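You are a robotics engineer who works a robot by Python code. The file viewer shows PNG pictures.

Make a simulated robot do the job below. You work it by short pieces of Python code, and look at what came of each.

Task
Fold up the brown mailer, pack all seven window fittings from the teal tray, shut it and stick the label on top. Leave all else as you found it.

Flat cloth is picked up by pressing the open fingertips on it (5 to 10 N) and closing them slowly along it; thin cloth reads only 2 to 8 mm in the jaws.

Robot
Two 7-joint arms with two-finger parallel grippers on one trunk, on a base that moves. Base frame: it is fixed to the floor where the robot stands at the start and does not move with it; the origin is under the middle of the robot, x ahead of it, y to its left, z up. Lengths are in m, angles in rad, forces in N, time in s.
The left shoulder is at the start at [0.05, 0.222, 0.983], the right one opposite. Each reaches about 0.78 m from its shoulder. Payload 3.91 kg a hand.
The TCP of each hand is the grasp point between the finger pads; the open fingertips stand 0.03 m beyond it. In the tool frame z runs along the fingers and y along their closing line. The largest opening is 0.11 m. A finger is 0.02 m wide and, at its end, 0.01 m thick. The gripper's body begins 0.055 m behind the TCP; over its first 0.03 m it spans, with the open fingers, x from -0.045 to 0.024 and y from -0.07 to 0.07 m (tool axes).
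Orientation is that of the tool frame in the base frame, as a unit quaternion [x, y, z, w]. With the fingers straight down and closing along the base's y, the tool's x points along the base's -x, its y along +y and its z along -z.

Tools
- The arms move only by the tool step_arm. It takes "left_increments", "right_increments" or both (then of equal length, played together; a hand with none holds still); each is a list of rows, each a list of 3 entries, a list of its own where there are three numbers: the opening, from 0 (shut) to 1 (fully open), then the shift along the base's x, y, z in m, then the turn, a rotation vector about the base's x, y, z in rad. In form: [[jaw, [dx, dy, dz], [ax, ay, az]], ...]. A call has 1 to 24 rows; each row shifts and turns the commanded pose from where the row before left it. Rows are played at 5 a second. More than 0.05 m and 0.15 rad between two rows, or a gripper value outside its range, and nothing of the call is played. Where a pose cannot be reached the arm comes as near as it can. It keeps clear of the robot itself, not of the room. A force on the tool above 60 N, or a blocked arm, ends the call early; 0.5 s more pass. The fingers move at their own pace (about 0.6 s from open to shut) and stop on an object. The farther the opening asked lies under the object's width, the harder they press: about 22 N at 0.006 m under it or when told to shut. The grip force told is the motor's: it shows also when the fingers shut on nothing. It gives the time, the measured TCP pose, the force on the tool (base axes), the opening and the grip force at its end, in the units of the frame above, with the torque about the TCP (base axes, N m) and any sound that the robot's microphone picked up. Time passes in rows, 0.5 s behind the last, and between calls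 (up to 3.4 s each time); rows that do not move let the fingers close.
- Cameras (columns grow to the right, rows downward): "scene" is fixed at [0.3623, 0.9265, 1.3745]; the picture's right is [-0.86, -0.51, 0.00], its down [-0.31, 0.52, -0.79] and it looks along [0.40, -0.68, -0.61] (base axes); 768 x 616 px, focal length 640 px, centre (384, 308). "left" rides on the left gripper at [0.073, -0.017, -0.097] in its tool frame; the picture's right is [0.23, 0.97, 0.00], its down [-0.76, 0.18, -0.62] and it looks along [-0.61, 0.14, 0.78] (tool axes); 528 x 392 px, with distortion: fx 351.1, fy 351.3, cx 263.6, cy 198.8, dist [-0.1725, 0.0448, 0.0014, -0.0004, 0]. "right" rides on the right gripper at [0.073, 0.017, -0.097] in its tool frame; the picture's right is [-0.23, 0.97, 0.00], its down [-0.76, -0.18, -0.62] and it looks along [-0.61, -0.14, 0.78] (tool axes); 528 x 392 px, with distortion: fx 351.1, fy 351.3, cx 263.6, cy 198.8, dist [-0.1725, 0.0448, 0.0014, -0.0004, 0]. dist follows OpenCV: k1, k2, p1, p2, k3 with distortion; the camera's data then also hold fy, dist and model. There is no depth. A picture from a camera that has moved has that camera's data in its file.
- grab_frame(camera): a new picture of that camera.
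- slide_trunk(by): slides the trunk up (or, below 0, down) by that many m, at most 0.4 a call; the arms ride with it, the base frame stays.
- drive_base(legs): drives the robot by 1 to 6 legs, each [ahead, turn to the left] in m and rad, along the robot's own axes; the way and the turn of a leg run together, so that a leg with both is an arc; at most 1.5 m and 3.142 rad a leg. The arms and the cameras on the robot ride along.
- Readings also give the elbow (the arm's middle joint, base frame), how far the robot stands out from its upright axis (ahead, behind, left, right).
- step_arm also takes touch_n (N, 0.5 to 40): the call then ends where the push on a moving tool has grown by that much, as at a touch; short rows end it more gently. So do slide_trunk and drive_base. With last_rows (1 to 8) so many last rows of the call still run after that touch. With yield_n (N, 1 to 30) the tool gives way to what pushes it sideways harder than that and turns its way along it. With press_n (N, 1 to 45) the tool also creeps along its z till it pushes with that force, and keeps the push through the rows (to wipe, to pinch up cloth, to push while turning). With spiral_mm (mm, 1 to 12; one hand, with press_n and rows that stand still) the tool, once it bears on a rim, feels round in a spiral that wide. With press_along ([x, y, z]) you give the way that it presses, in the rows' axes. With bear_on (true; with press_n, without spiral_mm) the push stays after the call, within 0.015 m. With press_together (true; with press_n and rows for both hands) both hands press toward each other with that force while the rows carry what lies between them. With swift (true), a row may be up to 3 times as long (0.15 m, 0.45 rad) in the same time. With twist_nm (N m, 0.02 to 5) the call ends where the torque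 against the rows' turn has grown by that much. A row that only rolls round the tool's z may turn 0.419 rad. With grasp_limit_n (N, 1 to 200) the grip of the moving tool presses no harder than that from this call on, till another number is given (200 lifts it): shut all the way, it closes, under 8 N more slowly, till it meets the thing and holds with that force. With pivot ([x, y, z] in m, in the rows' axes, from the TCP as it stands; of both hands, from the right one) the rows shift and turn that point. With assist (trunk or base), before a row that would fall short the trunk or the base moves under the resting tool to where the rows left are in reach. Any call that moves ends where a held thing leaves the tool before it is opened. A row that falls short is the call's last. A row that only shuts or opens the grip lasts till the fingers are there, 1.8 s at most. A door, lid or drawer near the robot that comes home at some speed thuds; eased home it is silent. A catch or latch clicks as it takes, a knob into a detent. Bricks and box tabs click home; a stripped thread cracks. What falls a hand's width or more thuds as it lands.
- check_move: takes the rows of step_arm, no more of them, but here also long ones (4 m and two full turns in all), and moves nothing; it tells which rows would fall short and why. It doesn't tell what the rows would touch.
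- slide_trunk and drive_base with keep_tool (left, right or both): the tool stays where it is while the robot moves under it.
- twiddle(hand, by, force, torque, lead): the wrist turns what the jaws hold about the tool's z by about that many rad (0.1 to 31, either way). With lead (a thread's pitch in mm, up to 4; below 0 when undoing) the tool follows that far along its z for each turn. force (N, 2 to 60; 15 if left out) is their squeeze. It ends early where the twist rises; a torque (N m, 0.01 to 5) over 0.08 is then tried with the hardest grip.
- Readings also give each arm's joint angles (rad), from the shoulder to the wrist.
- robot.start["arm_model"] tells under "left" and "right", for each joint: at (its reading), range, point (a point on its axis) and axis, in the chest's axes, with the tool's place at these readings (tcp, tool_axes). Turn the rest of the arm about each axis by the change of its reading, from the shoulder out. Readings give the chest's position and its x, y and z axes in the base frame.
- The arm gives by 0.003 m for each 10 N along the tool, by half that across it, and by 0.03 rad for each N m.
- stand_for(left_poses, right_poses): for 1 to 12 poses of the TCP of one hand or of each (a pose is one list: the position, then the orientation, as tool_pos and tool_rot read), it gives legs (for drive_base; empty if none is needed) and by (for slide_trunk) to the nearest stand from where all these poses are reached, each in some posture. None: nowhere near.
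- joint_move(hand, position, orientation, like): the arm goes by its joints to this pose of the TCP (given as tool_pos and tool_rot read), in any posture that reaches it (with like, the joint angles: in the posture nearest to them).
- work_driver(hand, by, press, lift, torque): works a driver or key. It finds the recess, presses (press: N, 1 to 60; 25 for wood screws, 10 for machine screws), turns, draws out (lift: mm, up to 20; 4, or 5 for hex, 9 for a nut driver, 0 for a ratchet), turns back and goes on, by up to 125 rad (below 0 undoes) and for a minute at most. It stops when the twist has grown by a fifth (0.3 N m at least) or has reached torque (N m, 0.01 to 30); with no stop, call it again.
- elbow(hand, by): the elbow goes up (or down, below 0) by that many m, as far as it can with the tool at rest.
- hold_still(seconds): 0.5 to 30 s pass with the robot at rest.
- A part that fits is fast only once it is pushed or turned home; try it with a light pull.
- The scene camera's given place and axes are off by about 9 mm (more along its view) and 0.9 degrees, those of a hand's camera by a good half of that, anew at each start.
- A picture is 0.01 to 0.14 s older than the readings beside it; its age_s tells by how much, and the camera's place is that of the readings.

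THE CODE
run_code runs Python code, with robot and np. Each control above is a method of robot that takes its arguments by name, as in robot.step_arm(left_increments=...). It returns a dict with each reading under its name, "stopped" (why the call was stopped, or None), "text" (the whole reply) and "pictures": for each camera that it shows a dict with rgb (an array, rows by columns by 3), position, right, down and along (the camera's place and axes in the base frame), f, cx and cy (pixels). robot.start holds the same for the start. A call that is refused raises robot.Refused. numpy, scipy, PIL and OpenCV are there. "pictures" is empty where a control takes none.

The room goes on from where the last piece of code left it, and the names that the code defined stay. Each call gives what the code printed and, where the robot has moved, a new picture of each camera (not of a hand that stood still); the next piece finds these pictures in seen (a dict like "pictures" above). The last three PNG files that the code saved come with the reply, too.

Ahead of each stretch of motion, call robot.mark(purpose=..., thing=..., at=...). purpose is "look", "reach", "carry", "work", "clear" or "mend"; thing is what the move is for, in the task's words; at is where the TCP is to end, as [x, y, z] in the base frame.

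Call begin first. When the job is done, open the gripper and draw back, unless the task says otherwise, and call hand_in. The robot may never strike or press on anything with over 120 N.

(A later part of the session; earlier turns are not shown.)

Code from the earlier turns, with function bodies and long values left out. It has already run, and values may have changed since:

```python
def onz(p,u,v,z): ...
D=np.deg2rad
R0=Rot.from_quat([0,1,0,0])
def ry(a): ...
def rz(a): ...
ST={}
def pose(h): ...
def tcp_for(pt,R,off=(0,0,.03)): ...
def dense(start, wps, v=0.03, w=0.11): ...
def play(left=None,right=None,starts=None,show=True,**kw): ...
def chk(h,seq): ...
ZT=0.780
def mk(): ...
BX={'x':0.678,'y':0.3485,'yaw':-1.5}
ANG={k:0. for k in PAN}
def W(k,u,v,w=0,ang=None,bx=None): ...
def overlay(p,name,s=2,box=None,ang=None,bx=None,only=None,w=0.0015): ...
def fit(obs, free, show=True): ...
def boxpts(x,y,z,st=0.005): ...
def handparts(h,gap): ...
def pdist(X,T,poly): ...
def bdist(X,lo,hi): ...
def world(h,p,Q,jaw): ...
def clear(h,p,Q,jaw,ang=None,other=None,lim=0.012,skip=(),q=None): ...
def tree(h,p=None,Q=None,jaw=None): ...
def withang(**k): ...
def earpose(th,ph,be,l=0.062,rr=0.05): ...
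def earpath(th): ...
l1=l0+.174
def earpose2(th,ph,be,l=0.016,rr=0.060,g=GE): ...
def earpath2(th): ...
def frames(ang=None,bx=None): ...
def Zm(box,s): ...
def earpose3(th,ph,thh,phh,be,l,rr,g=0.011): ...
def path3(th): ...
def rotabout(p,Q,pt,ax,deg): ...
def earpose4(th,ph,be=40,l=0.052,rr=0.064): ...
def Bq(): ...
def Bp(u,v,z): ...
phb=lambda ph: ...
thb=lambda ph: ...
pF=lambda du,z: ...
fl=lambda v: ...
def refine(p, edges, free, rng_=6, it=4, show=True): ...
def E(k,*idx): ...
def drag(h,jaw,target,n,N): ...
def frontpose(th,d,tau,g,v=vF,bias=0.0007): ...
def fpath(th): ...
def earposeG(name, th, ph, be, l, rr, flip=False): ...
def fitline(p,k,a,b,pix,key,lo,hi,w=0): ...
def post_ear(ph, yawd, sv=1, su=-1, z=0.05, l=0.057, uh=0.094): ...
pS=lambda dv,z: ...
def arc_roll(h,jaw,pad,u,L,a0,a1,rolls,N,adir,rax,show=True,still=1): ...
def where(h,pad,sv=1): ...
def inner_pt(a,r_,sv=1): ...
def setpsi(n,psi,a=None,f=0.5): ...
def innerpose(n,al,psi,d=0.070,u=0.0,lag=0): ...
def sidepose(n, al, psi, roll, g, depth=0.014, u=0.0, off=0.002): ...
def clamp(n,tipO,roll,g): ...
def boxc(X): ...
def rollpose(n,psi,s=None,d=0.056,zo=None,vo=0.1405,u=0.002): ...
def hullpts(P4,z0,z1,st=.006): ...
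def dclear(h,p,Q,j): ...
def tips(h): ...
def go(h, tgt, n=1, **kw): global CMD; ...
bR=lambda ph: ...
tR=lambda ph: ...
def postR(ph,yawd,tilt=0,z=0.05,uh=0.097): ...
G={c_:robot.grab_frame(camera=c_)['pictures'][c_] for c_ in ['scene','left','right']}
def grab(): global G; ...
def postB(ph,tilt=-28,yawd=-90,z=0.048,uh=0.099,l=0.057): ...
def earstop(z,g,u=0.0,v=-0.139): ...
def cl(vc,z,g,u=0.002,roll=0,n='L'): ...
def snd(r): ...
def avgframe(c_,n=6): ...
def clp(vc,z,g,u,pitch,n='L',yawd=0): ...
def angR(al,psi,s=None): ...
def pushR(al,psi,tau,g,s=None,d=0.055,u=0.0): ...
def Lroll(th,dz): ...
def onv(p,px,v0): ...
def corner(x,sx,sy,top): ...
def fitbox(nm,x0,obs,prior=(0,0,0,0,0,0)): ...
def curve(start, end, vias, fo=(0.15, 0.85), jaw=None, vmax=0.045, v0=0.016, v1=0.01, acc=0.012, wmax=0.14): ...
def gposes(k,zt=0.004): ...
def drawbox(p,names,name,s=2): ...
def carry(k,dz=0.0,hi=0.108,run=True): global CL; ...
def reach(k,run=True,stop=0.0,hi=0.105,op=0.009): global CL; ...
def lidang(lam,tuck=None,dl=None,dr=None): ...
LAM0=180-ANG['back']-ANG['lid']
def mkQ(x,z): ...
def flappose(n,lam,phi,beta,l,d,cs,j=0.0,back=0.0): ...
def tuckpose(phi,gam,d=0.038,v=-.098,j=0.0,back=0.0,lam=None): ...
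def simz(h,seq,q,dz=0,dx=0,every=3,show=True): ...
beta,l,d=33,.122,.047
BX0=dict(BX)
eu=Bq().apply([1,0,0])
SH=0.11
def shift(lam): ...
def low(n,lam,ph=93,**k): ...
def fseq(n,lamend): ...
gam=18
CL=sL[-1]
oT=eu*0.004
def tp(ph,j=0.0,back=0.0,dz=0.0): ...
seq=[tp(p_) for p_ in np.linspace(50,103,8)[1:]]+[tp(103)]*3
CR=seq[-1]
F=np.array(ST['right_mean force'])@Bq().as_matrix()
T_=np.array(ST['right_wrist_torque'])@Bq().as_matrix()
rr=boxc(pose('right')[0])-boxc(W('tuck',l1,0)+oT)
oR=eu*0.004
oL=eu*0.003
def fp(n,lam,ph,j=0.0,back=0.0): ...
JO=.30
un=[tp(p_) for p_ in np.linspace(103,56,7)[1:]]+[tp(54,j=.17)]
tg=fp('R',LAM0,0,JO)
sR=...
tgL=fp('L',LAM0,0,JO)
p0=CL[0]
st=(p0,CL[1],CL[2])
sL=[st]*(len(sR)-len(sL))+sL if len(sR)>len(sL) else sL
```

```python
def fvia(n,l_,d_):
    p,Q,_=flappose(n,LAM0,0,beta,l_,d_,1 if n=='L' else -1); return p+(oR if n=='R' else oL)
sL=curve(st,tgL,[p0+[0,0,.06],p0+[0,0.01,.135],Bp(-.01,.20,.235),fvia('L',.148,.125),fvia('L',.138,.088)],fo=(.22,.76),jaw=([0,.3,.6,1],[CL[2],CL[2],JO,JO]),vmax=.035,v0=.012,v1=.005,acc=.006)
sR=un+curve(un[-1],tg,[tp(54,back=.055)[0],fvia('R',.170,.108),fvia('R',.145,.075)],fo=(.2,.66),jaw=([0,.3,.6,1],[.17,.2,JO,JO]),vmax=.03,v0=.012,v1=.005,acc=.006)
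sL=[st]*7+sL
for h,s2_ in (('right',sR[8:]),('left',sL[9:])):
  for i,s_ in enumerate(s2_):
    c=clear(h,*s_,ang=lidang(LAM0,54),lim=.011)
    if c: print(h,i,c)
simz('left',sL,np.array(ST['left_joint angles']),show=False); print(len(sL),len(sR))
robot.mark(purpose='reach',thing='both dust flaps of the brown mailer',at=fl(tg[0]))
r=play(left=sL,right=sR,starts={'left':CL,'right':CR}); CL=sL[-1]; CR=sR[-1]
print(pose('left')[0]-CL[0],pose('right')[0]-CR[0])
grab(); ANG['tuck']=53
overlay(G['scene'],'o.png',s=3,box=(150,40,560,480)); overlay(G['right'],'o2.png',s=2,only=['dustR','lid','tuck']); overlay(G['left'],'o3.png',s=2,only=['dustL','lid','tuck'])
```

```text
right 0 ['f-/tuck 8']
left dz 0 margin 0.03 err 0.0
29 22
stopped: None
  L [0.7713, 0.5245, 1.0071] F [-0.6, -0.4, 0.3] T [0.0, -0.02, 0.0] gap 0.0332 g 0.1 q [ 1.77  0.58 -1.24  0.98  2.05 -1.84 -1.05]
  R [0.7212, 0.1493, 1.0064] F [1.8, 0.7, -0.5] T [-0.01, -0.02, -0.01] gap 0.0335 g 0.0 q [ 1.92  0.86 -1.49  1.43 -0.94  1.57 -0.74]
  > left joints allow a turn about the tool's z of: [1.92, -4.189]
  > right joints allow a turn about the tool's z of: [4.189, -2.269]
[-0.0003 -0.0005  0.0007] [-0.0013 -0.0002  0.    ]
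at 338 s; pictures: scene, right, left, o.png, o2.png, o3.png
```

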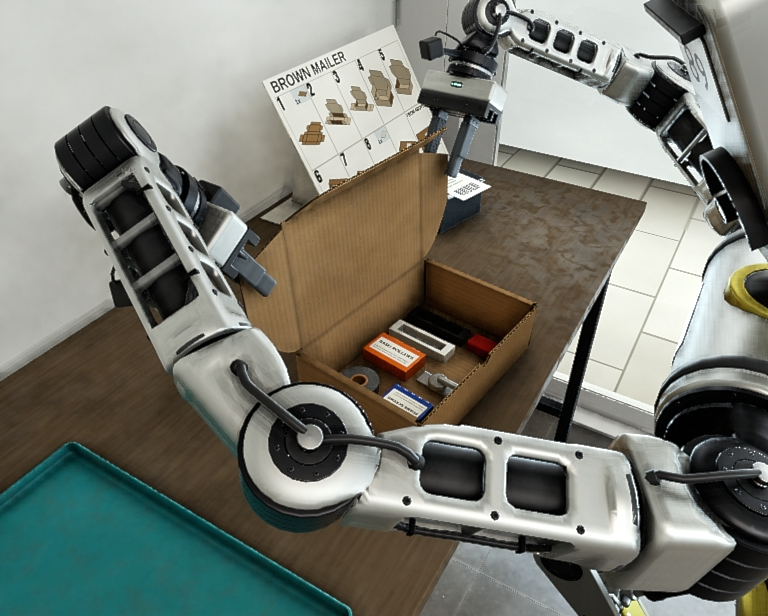

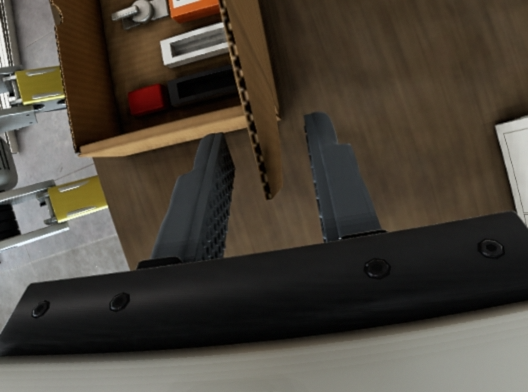

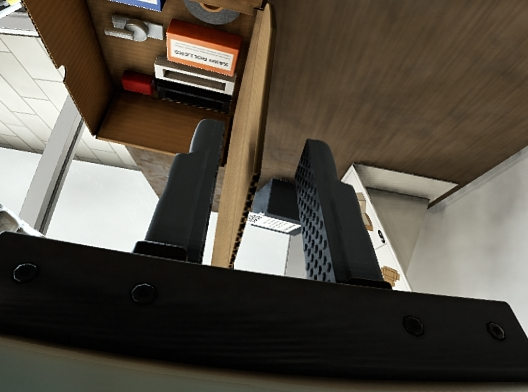

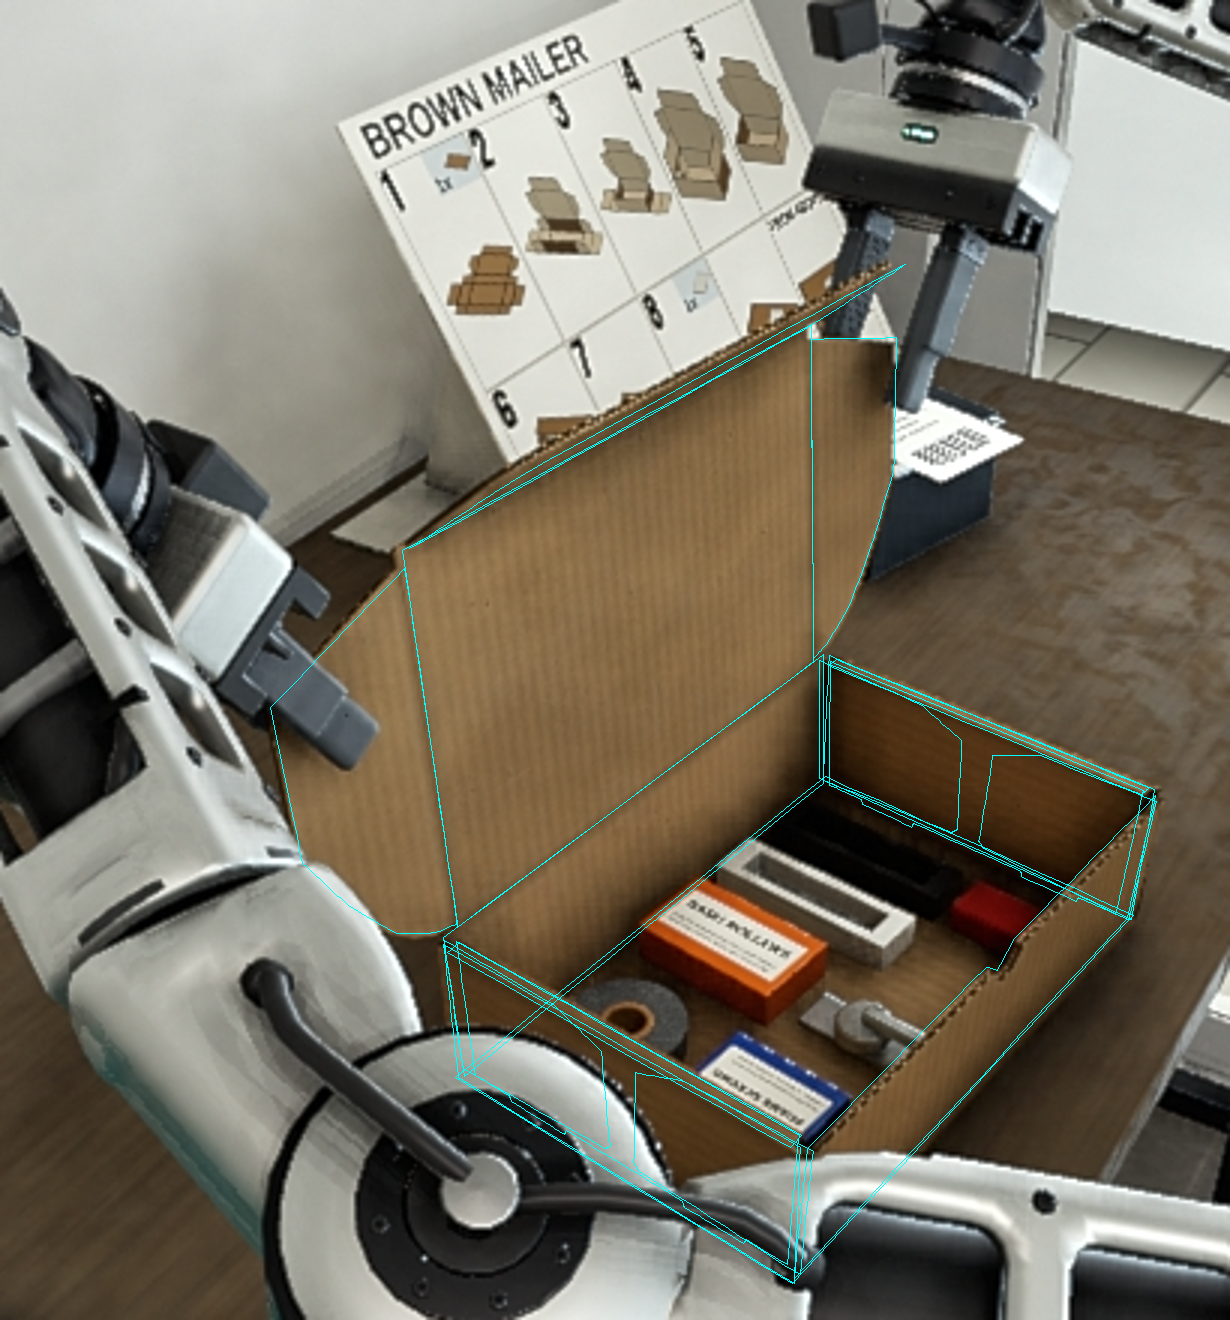

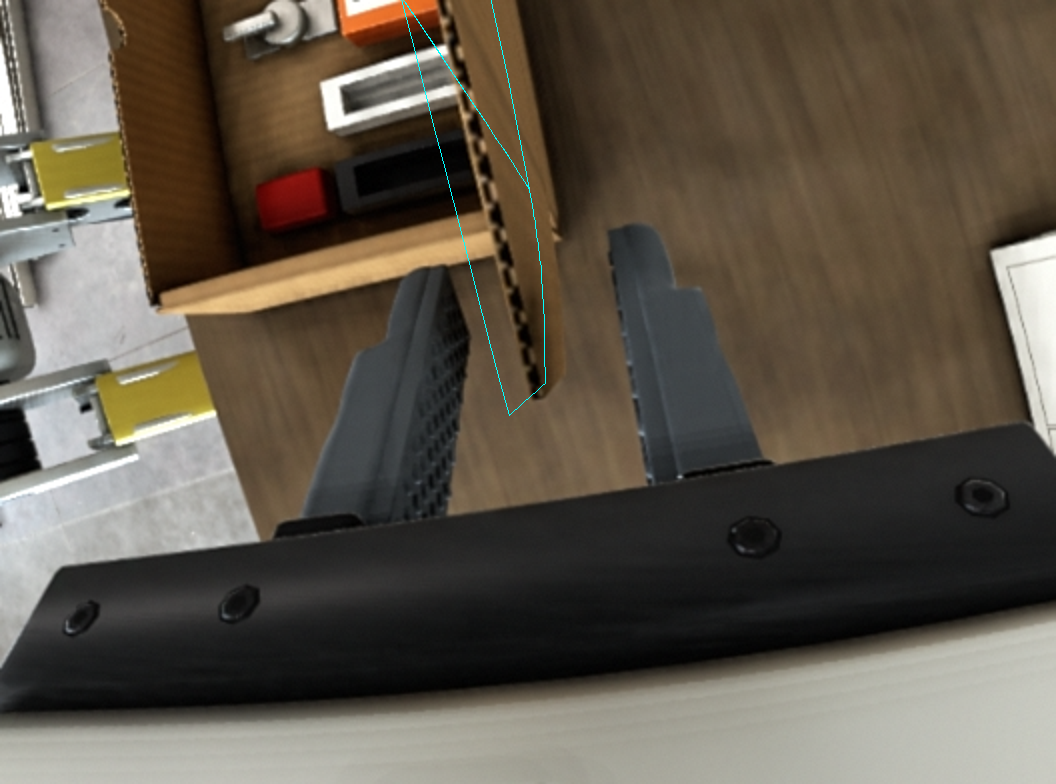

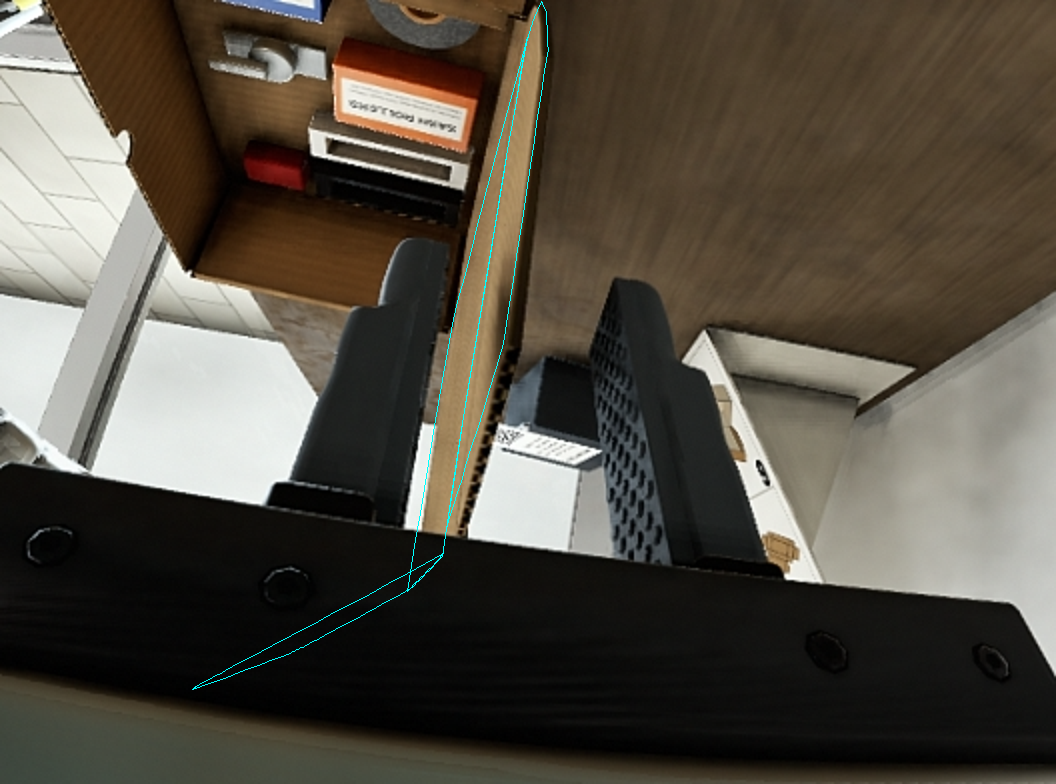

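```python
print('card foot',onz(G['right'],495,125,ZT),onz(G['right'],515,210,ZT))
oL=eu*0.001
phs=np.linspace(0,48,8)[1:]
sL=[fp('L',LAM0,0,.15)]+[fp('L',LAM0,0)]*3+[fp('L',LAM0,p_) for p_ in phs]; sR=[fp('R',LAM0,0,.15)]+[fp('R',LAM0,0)]*3+[fp('R',LAM0,p_) for p_ in phs]
robot.mark(purpose='work',thing='both dust flaps of the brown mailer',at=fl(fp('R',LAM0,96)[0]))
r=play(left=sL+[sL[-1]]*2,right=sR+[sR[-1]]*2,starts={'left':CL,'right':CR}); CL=sL[-1]; CR=sR[-1]
def FT():
    for h in ('left','right'): print(h,(np.array(ST.get(h+'_mean force') or ST[h+'_ft_force'])@Bq().as_matrix()).round(1),(np.array(ST[h+'_wrist_torque'])@Bq().as_matrix()).round(2))
FT(); print(pose('left')[0]-CL[0],pose('right')[0]-CR[0])
grab(); ANG.update(tuck=49,dustL=48,dustR=48)
overlay(G['scene'],'o.png',s=3,box=(150,40,560,480))
```

```text
card foot [0.9137 0.1322 0.78  ] [0.9112 0.0464 0.78  ]
stopped: None
  L [0.7211, 0.511, 1.0098] F [0.8, -0.6, 1.1] T [-0.09, -0.02, -0.08] gap 0.0023 g 21.7 q [ 1.84  0.87 -1.3   1.71  1.83 -1.47  0.07]
  R [0.6782, 0.1739, 1.0106] F [-0.1, 0.0, 0.4] T [0.08, -0.09, 0.09] gap 0.0024 g 22.4 q [ 2.15  0.97 -1.62  1.94 -1.29  1.34  0.43]
  > left joints allow a turn about the tool's z of: [2.967, -2.967]
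  > right joints allow a turn about the tool's z of: [2.618, -3.491]
left [-0.1  0.9  1.2] [-0.09 -0.03 -0.08]
right [-0.5 -1.2  0.3] [ 0.09 -0.08  0.09]
[0.0008 0.0003 0.001 ] [-0.0005 -0.0026  0.0018]
at 340 s; pictures: scene, right, left, o.png
```

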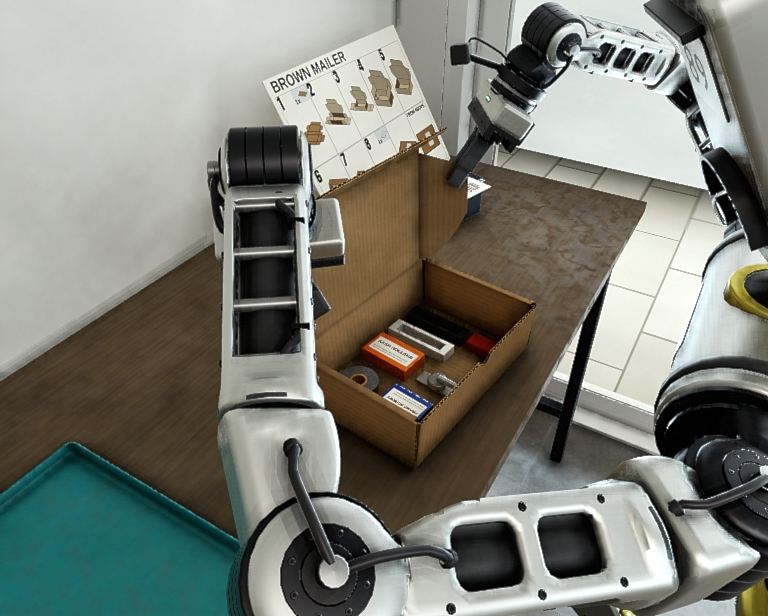

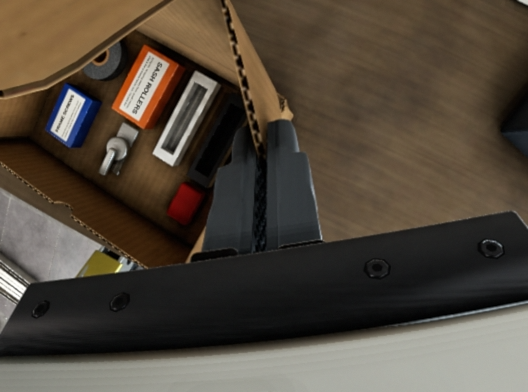

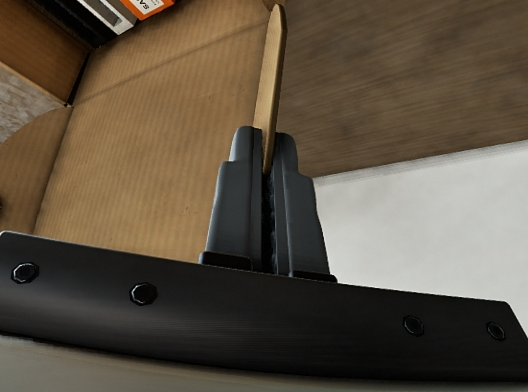

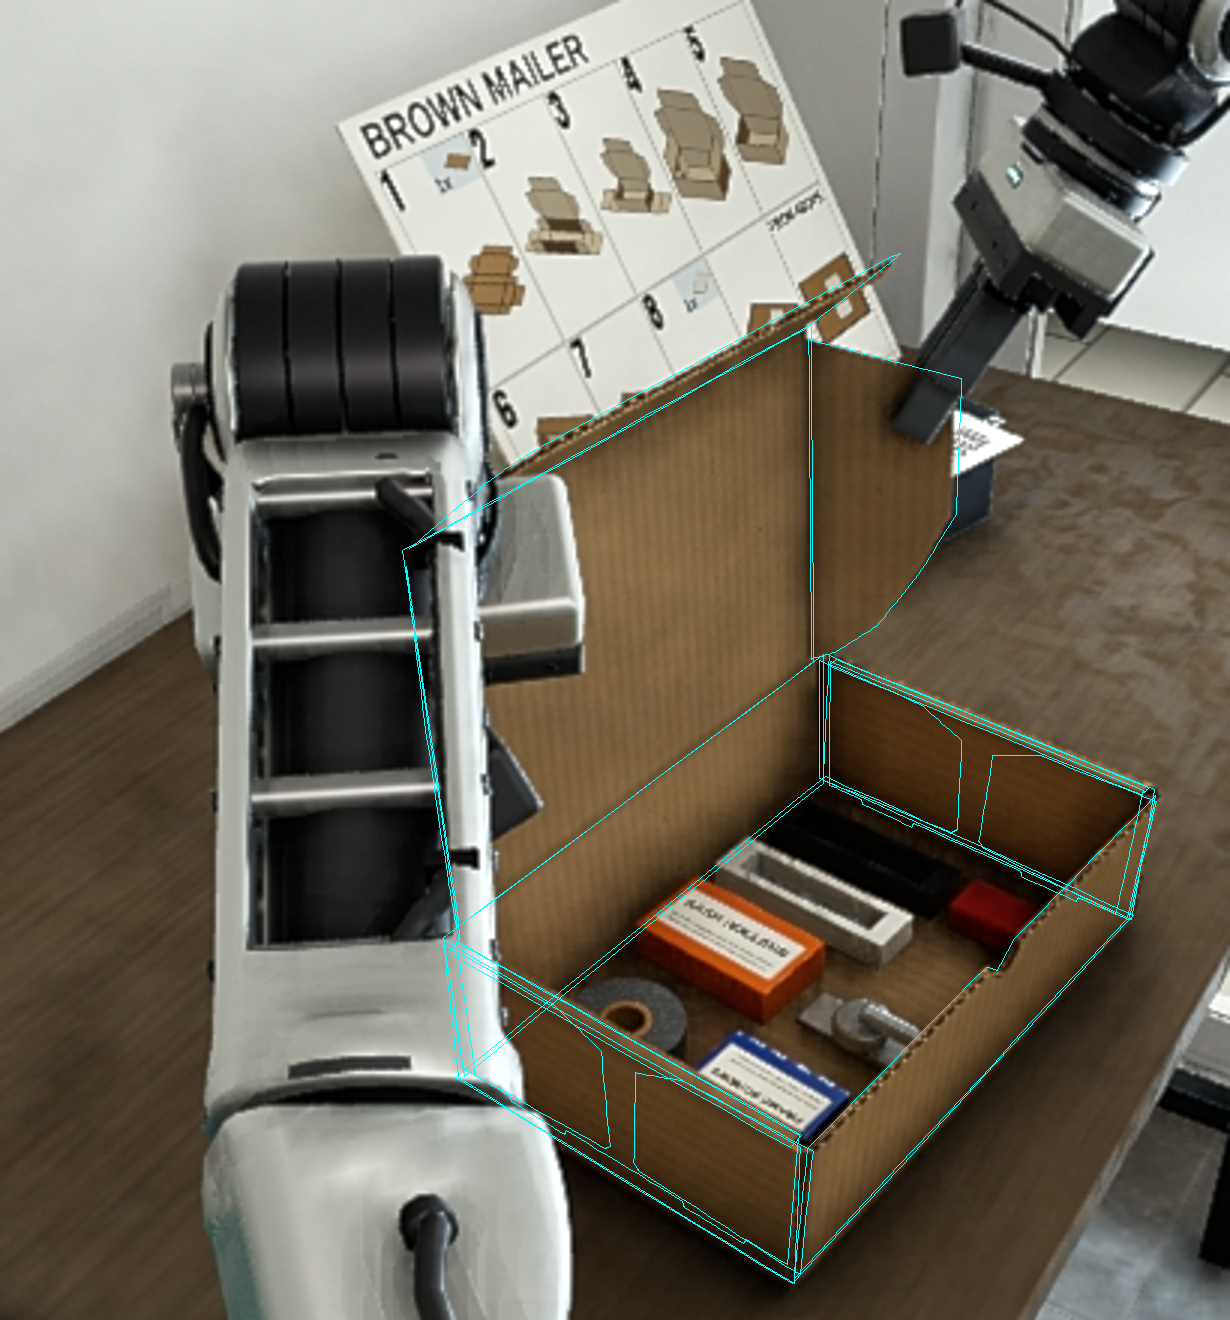

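```python
phs=np.linspace(48,98,8)[1:]
sL=[fp('L',LAM0,p_) for p_ in phs]; sR=[fp('R',LAM0,p_) for p_ in phs]
r=play(left=sL+[sL[-1]]*2,right=sR+[sR[-1]]*2,starts={'left':CL,'right':CR}); CL=sL[-1]; CR=sR[-1]
FT(); print(pose('left')[0]-CL[0],pose('right')[0]-CR[0])
grab(); ANG.update(tuck=49,dustL=96,dustR=96)
overlay(G['right'],'o2.png',s=2,only=['dustR','lid','spineR']); overlay(G['left'],'o3.png',s=2,only=['dustL','lid','spineL'])
lams=np.linspace(LAM0,50,10)[1:]
sL=[fp('L',x,97) for x in lams]; sR=[fp('R',x,97) for x in lams]
chk('left',sL+[fp('L',44,96),fp('L',38,96)]); chk('right',sR)
```

```text
stopped: None
  L [0.6984, 0.4613, 1.0103] F [-1.1, 0.7, 1.9] T [-0.05, -0.07, -0.05] gap 0.0023 g 22.1 q [ 2.04  0.63 -1.48  1.87  1.54 -1.66  1.25]
  R [0.6684, 0.228, 1.0097] F [1.1, -1.5, -0.7] T [-0.08, -0.07, -0.02] gap 0.0023 g 22.0 q [ 2.32  0.56 -1.76  1.92 -1.44  1.58  1.57]
  > left joints allow a turn about the tool's z of: [4.189, -1.745]
  > right joints allow a turn about the tool's z of: [1.396, -4.538]
left [-0.2  1.4  2.4] [-0.04 -0.08 -0.05]
right [ 1.5 -1.7  0.4] [-0.07 -0.08 -0.02]
[ 0.0004 -0.0007  0.0007] [-0.0016 -0.0013  0.0001]
left 11 every row is in reach
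right 9 every row is in reach
at 343 s; pictures: scene, right, left, o2.png, o3.png
```

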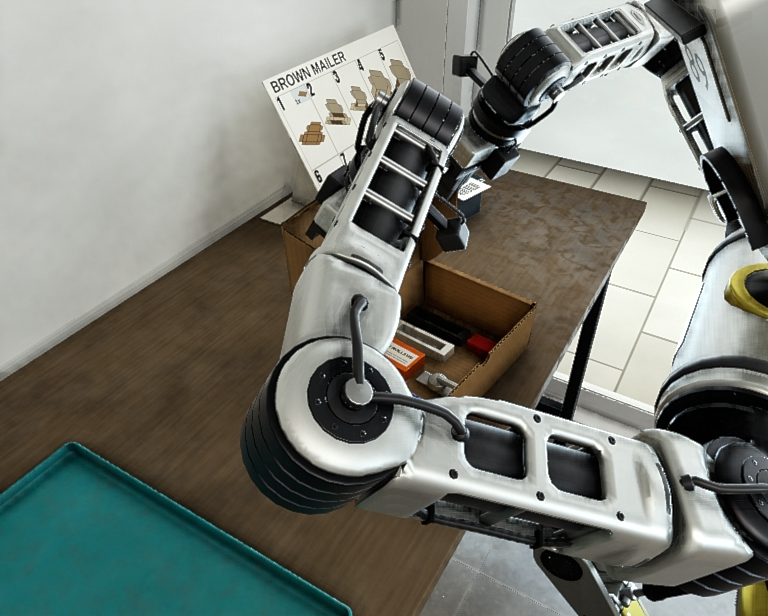

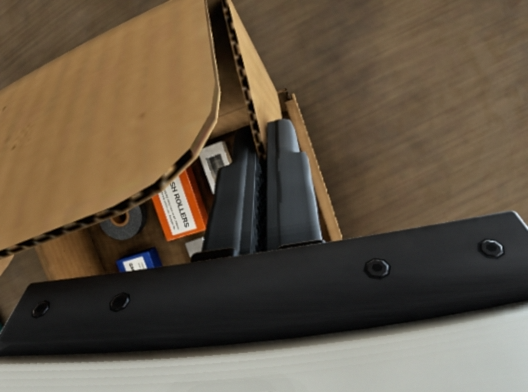

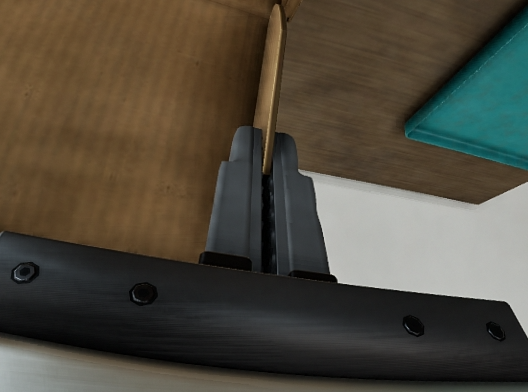

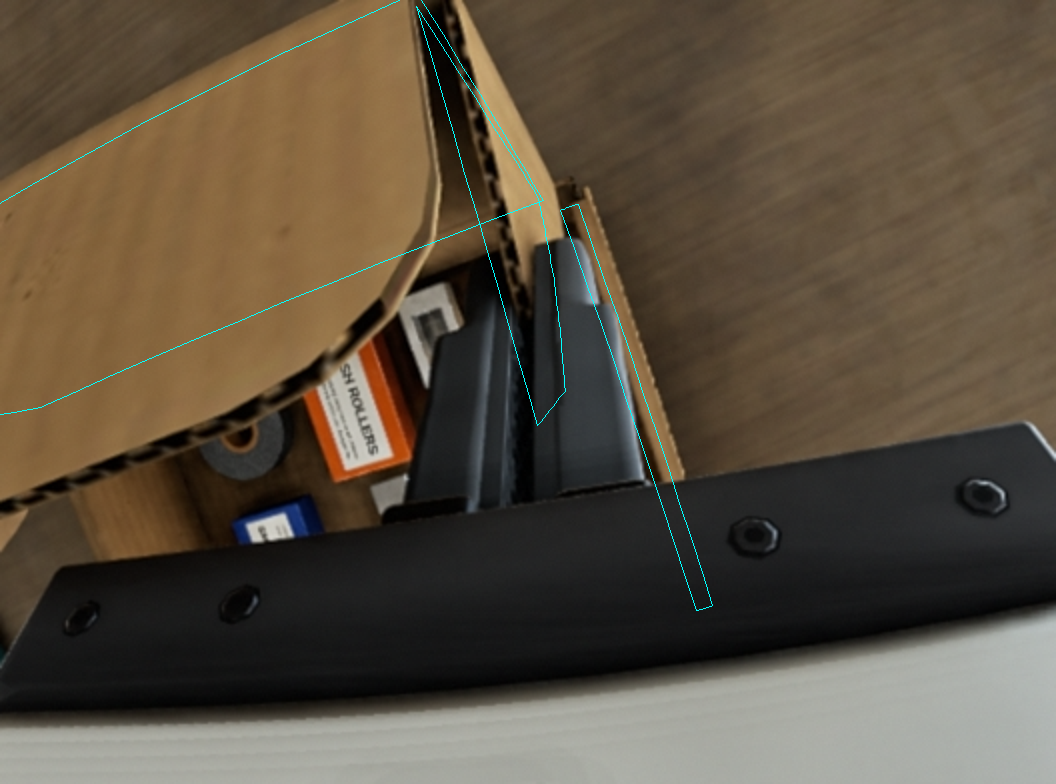

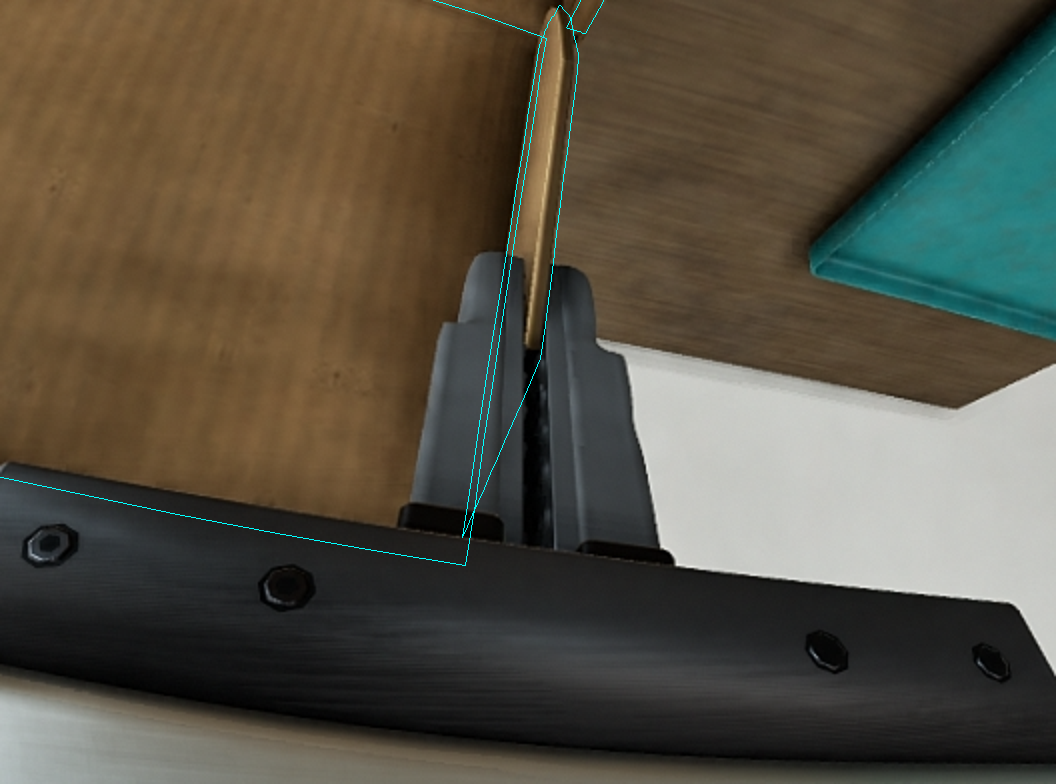

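```python
lams=np.linspace(LAM0,50,13)[1:]
sL=[fp('L',x,97) for x in lams]; sR=[fp('R',x,97) for x in lams]
robot.mark(purpose='work',thing='lid of the brown mailer',at=fl(sR[-1][0]))
r=play(left=sL+[sL[-1]]*2,right=sR+[sR[-1]]*2,starts={'left':CL,'right':CR}); CL=sL[-1]; CR=sR[-1]
FT(); print(pose('left')[0]-CL[0],pose('right')[0]-CR[0])
grab()
def setbox(s): BX.update(x=BX0['x']+s*eu[0],y=BX0['y']+s*eu[1])
setbox(shift(50)+.002); A50=lidang(50,49,96,96)
overlay(G['scene'],'o.png',s=3,box=(180,100,560,480),ang=A50); overlay(G['right'],'o2.png',s=2,ang=A50,only=['dustR','lid','spineR']); overlay(G['left'],'o3.png',s=2,ang=A50,only=['dustL','lid','spineL']); setbox(0)
```

```text
stopped: None
  L [0.7026, 0.4617, 0.933] F [0.0, 2.3, 2.6] T [-0.04, -0.28, 0.0] gap 0.0025 g 21.8 q [ 1.79  0.76 -1.78  2.4   0.36 -1.52  1.8 ]
  R [0.673, 0.226, 0.9326] F [-1.5, -2.0, 3.0] T [0.02, -0.11, 0.05] gap 0.0023 g 20.9 q [ 2.22  0.4  -2.13  2.4  -2.43  1.7   2.34]
  > left joints allow a turn about the tool's z of: [5.585, -2.793]
  > right joints allow a turn about the tool's z of: [1.222, -5.76]
left [-0.9  1.1  1.4] [-0.   -0.28  0.  ]
right [-0.5 -0.9  2.7] [ 0.03 -0.11  0.05]
[-0.0007 -0.0007  0.0013] [-0.0019 -0.0015  0.0009]
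at 345 s; pictures: scene, right, left, o.png, o2.png, o3.png
```

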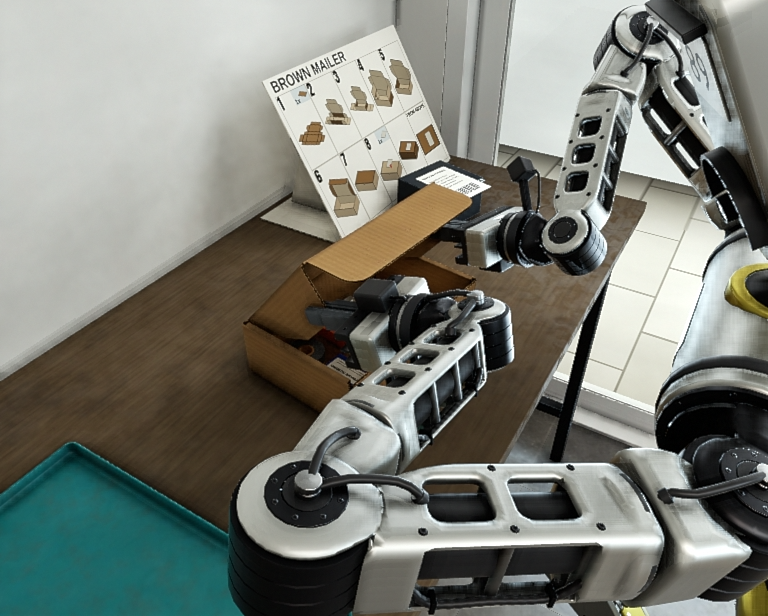

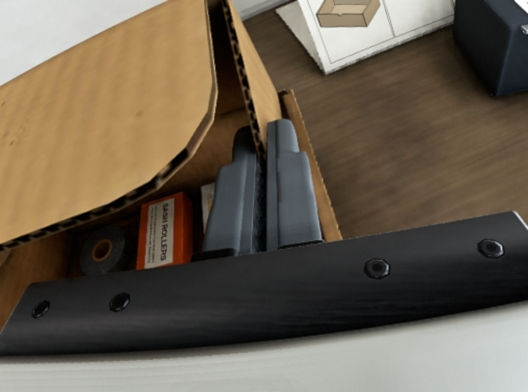

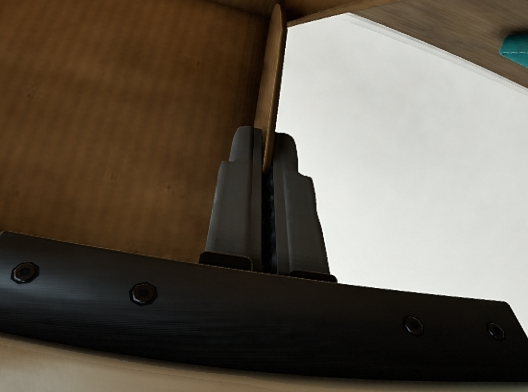

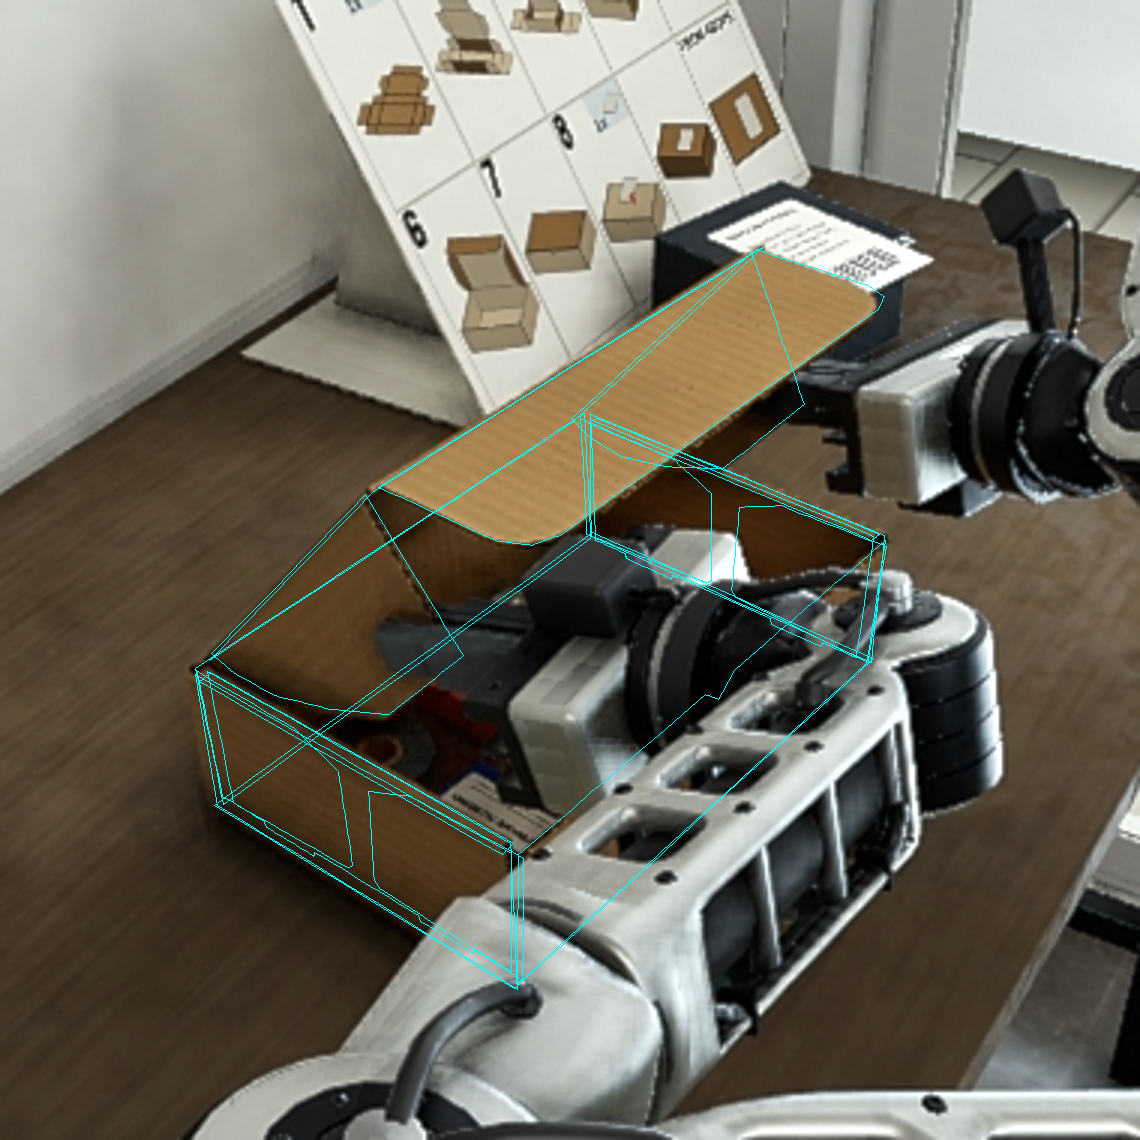

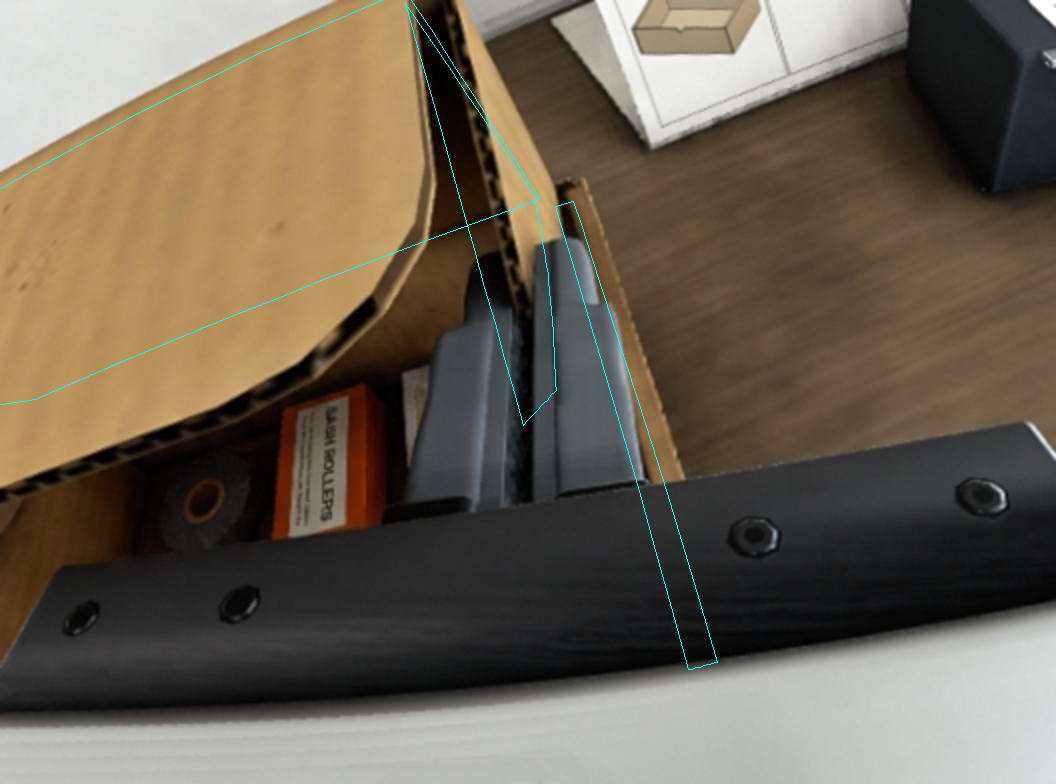

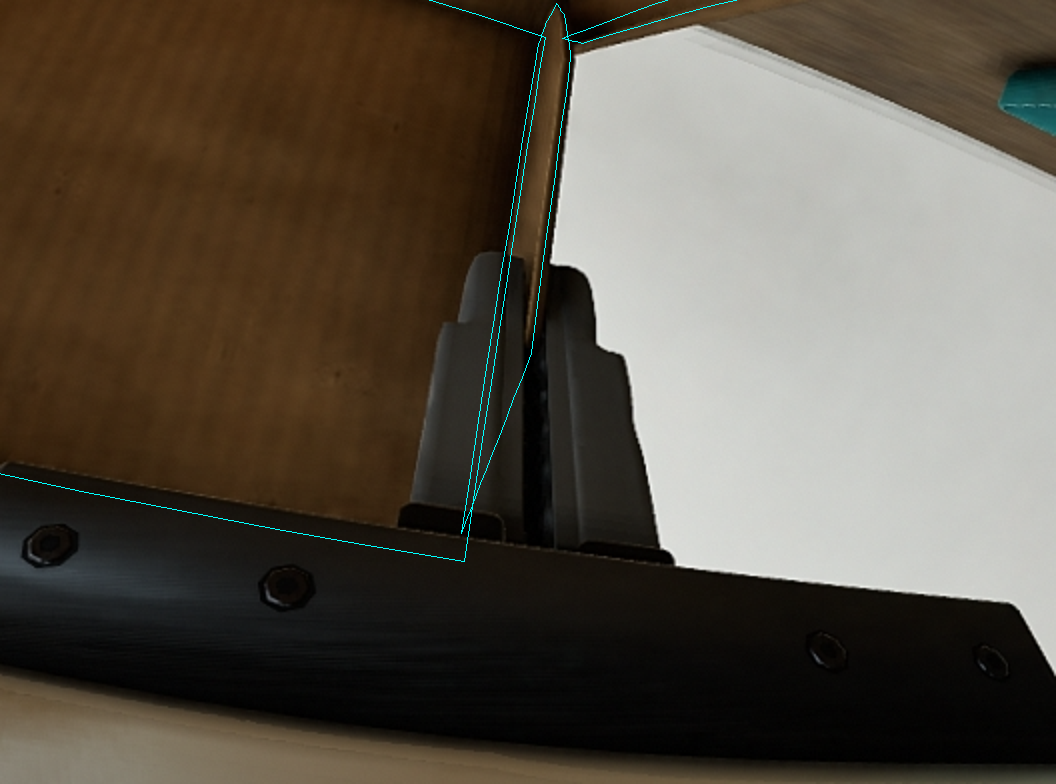

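```python
sL=[fp('L',x,96) for x in (47,44,41,38,36)]; sR=[fp('R',x,96) for x in (47,44,41,38,36)]
chk('left',sL); chk('right',sR)
setbox(SH+.002)
for lam,a_,b_ in zip((47,44,41,38,36),sL,sR):
    A_=lidang(lam,49,96,96); setbox(shift(lam)+.002); print(lam,clear('left',*a_,ang=A_,skip=('dustL',),lim=.02),clear('right',*b_,ang=A_,skip=('dustR',),lim=.02))
setbox(SH+.002)
def backstop(z=0.060,tilt=8,gap=.066,v=-.082,du=0.0):
    Q=Bq()*ry(-tilt)*rz(180)*R0
    return tcp_for(Bp(.0945+.0115+.003+du+(0.080-z)*np.tan(D(tilt)),v,z),Q),Q,gap/.11
A_=lidang(44,49,90,90)
bs=backstop(); print(bs[0],clear('right',*bs,ang=A_,lim=.025))
simz('right',dense(sR[2],[bs]),np.array(ST['right_joint angles']),every=4)
setbox(0)
```

```text
left 5 every row is in reach
right 5 every row is in reach
47 ['body/tuck 12'] ['body/tuck 16']
44 ['body/tuck 12'] ['body/tuck 16']
41 ['body/tuck 12'] ['body/tuck 16']
38 ['body/tuck 12'] ['body/tuck 16']
36 ['body/tuck 12', 'cam/table 18'] ['body/tuck 16']
[0.8509 0.2407 0.8697] ['f+/back 5', 'f+/lid 5', 'f+/earBR 9', 'f+/sideR 11', 'f+/spineR 11', 'f+/innerR 11', 'f+/dustR 5', 'f-/back 5', 'f-/lid 5', 'body/lid 24']
   0 [0.696 0.227 0.905] [ 2.14  0.36 -2.24  2.34 -2.59  1.69  2.38] 0.0 0.0 elb [0.54 0.03 1.13]
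   4 [0.753 0.232 0.892] [ 2.15  0.47 -2.12  2.02 -2.15  1.24  1.91] 0.0 0.0 elb [0.52 0.   1.13]
   8 [0.809 0.237 0.879] [ 2.    0.39 -1.98  1.49 -1.59  1.2   1.25] 0.0 0.0 elb [0.55 0.02 1.1 ]
   11 [0.851 0.241 0.87 ] [ 1.82  0.16 -1.87  0.82 -1.31  1.46  0.75] 0.0 0.0 elb [0.58 0.09 1.05]
right dz 0 margin 0.18 err 0.0
at 345 s; pictures: scene
```

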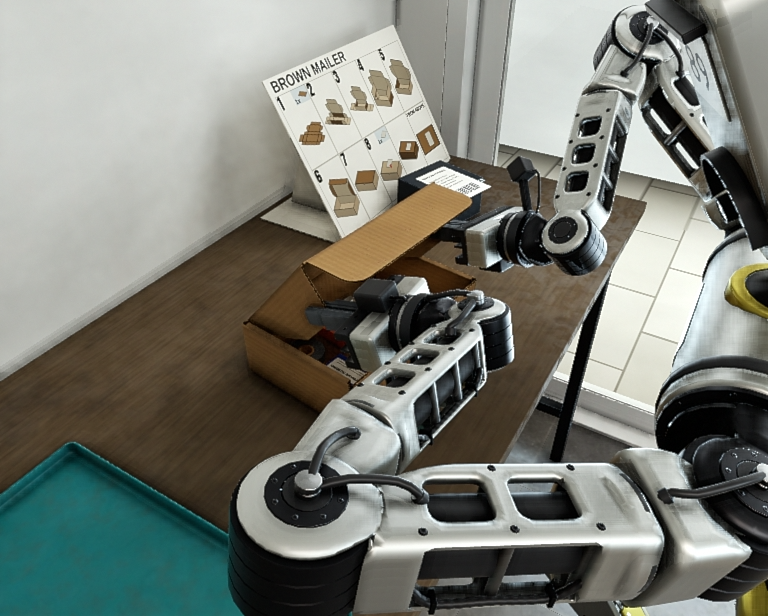

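```python
lams=(47,44,41.5,39,37)
sL=[fp('L',x,95) for x in lams]; sR=[fp('R',x,95) for x in lams]
r=play(left=sL+[sL[-1]]*2,right=sR+[sR[-1]]*2,starts={'left':CL,'right':CR}); CL=sL[-1]; CR=sR[-1]
FT(); print(pose('left')[0]-CL[0],pose('right')[0]-CR[0])
grab(); setbox(SH+.002); ANG.update(lidang(37,49,94,94))
overlay(G['scene'],'o.png',s=3,box=(180,100,560,480))
```

```text
stopped: None
  L [0.7083, 0.4625, 0.8998] F [0.1, 2.7, -0.1] T [-0.11, -0.18, 0.02] gap 0.0025 g 21.9 q [ 1.65  0.74 -1.96  2.38 -0.14 -1.57  1.92]
  R [0.6774, 0.223, 0.8981] F [-1.2, -3.1, 4.2] T [0.03, -0.18, -0.08] gap 0.0023 g 21.9 q [ 2.07  0.27 -2.33  2.39 -2.76  1.92  2.51]
  > left joints allow a turn about the tool's z of: [5.585, -2.618]
  > right joints allow a turn about the tool's z of: [0.524, -5.934]
left [0.  2.7 1.1] [-0.09 -0.19  0.02]
right [-0.5 -3.1  2.7] [ 0.05 -0.17 -0.08]
[ 0.0003 -0.0015  0.0022] [-0.0018 -0.0018  0.0005]
at 347 s; pictures: scene, right, left, o.png
```

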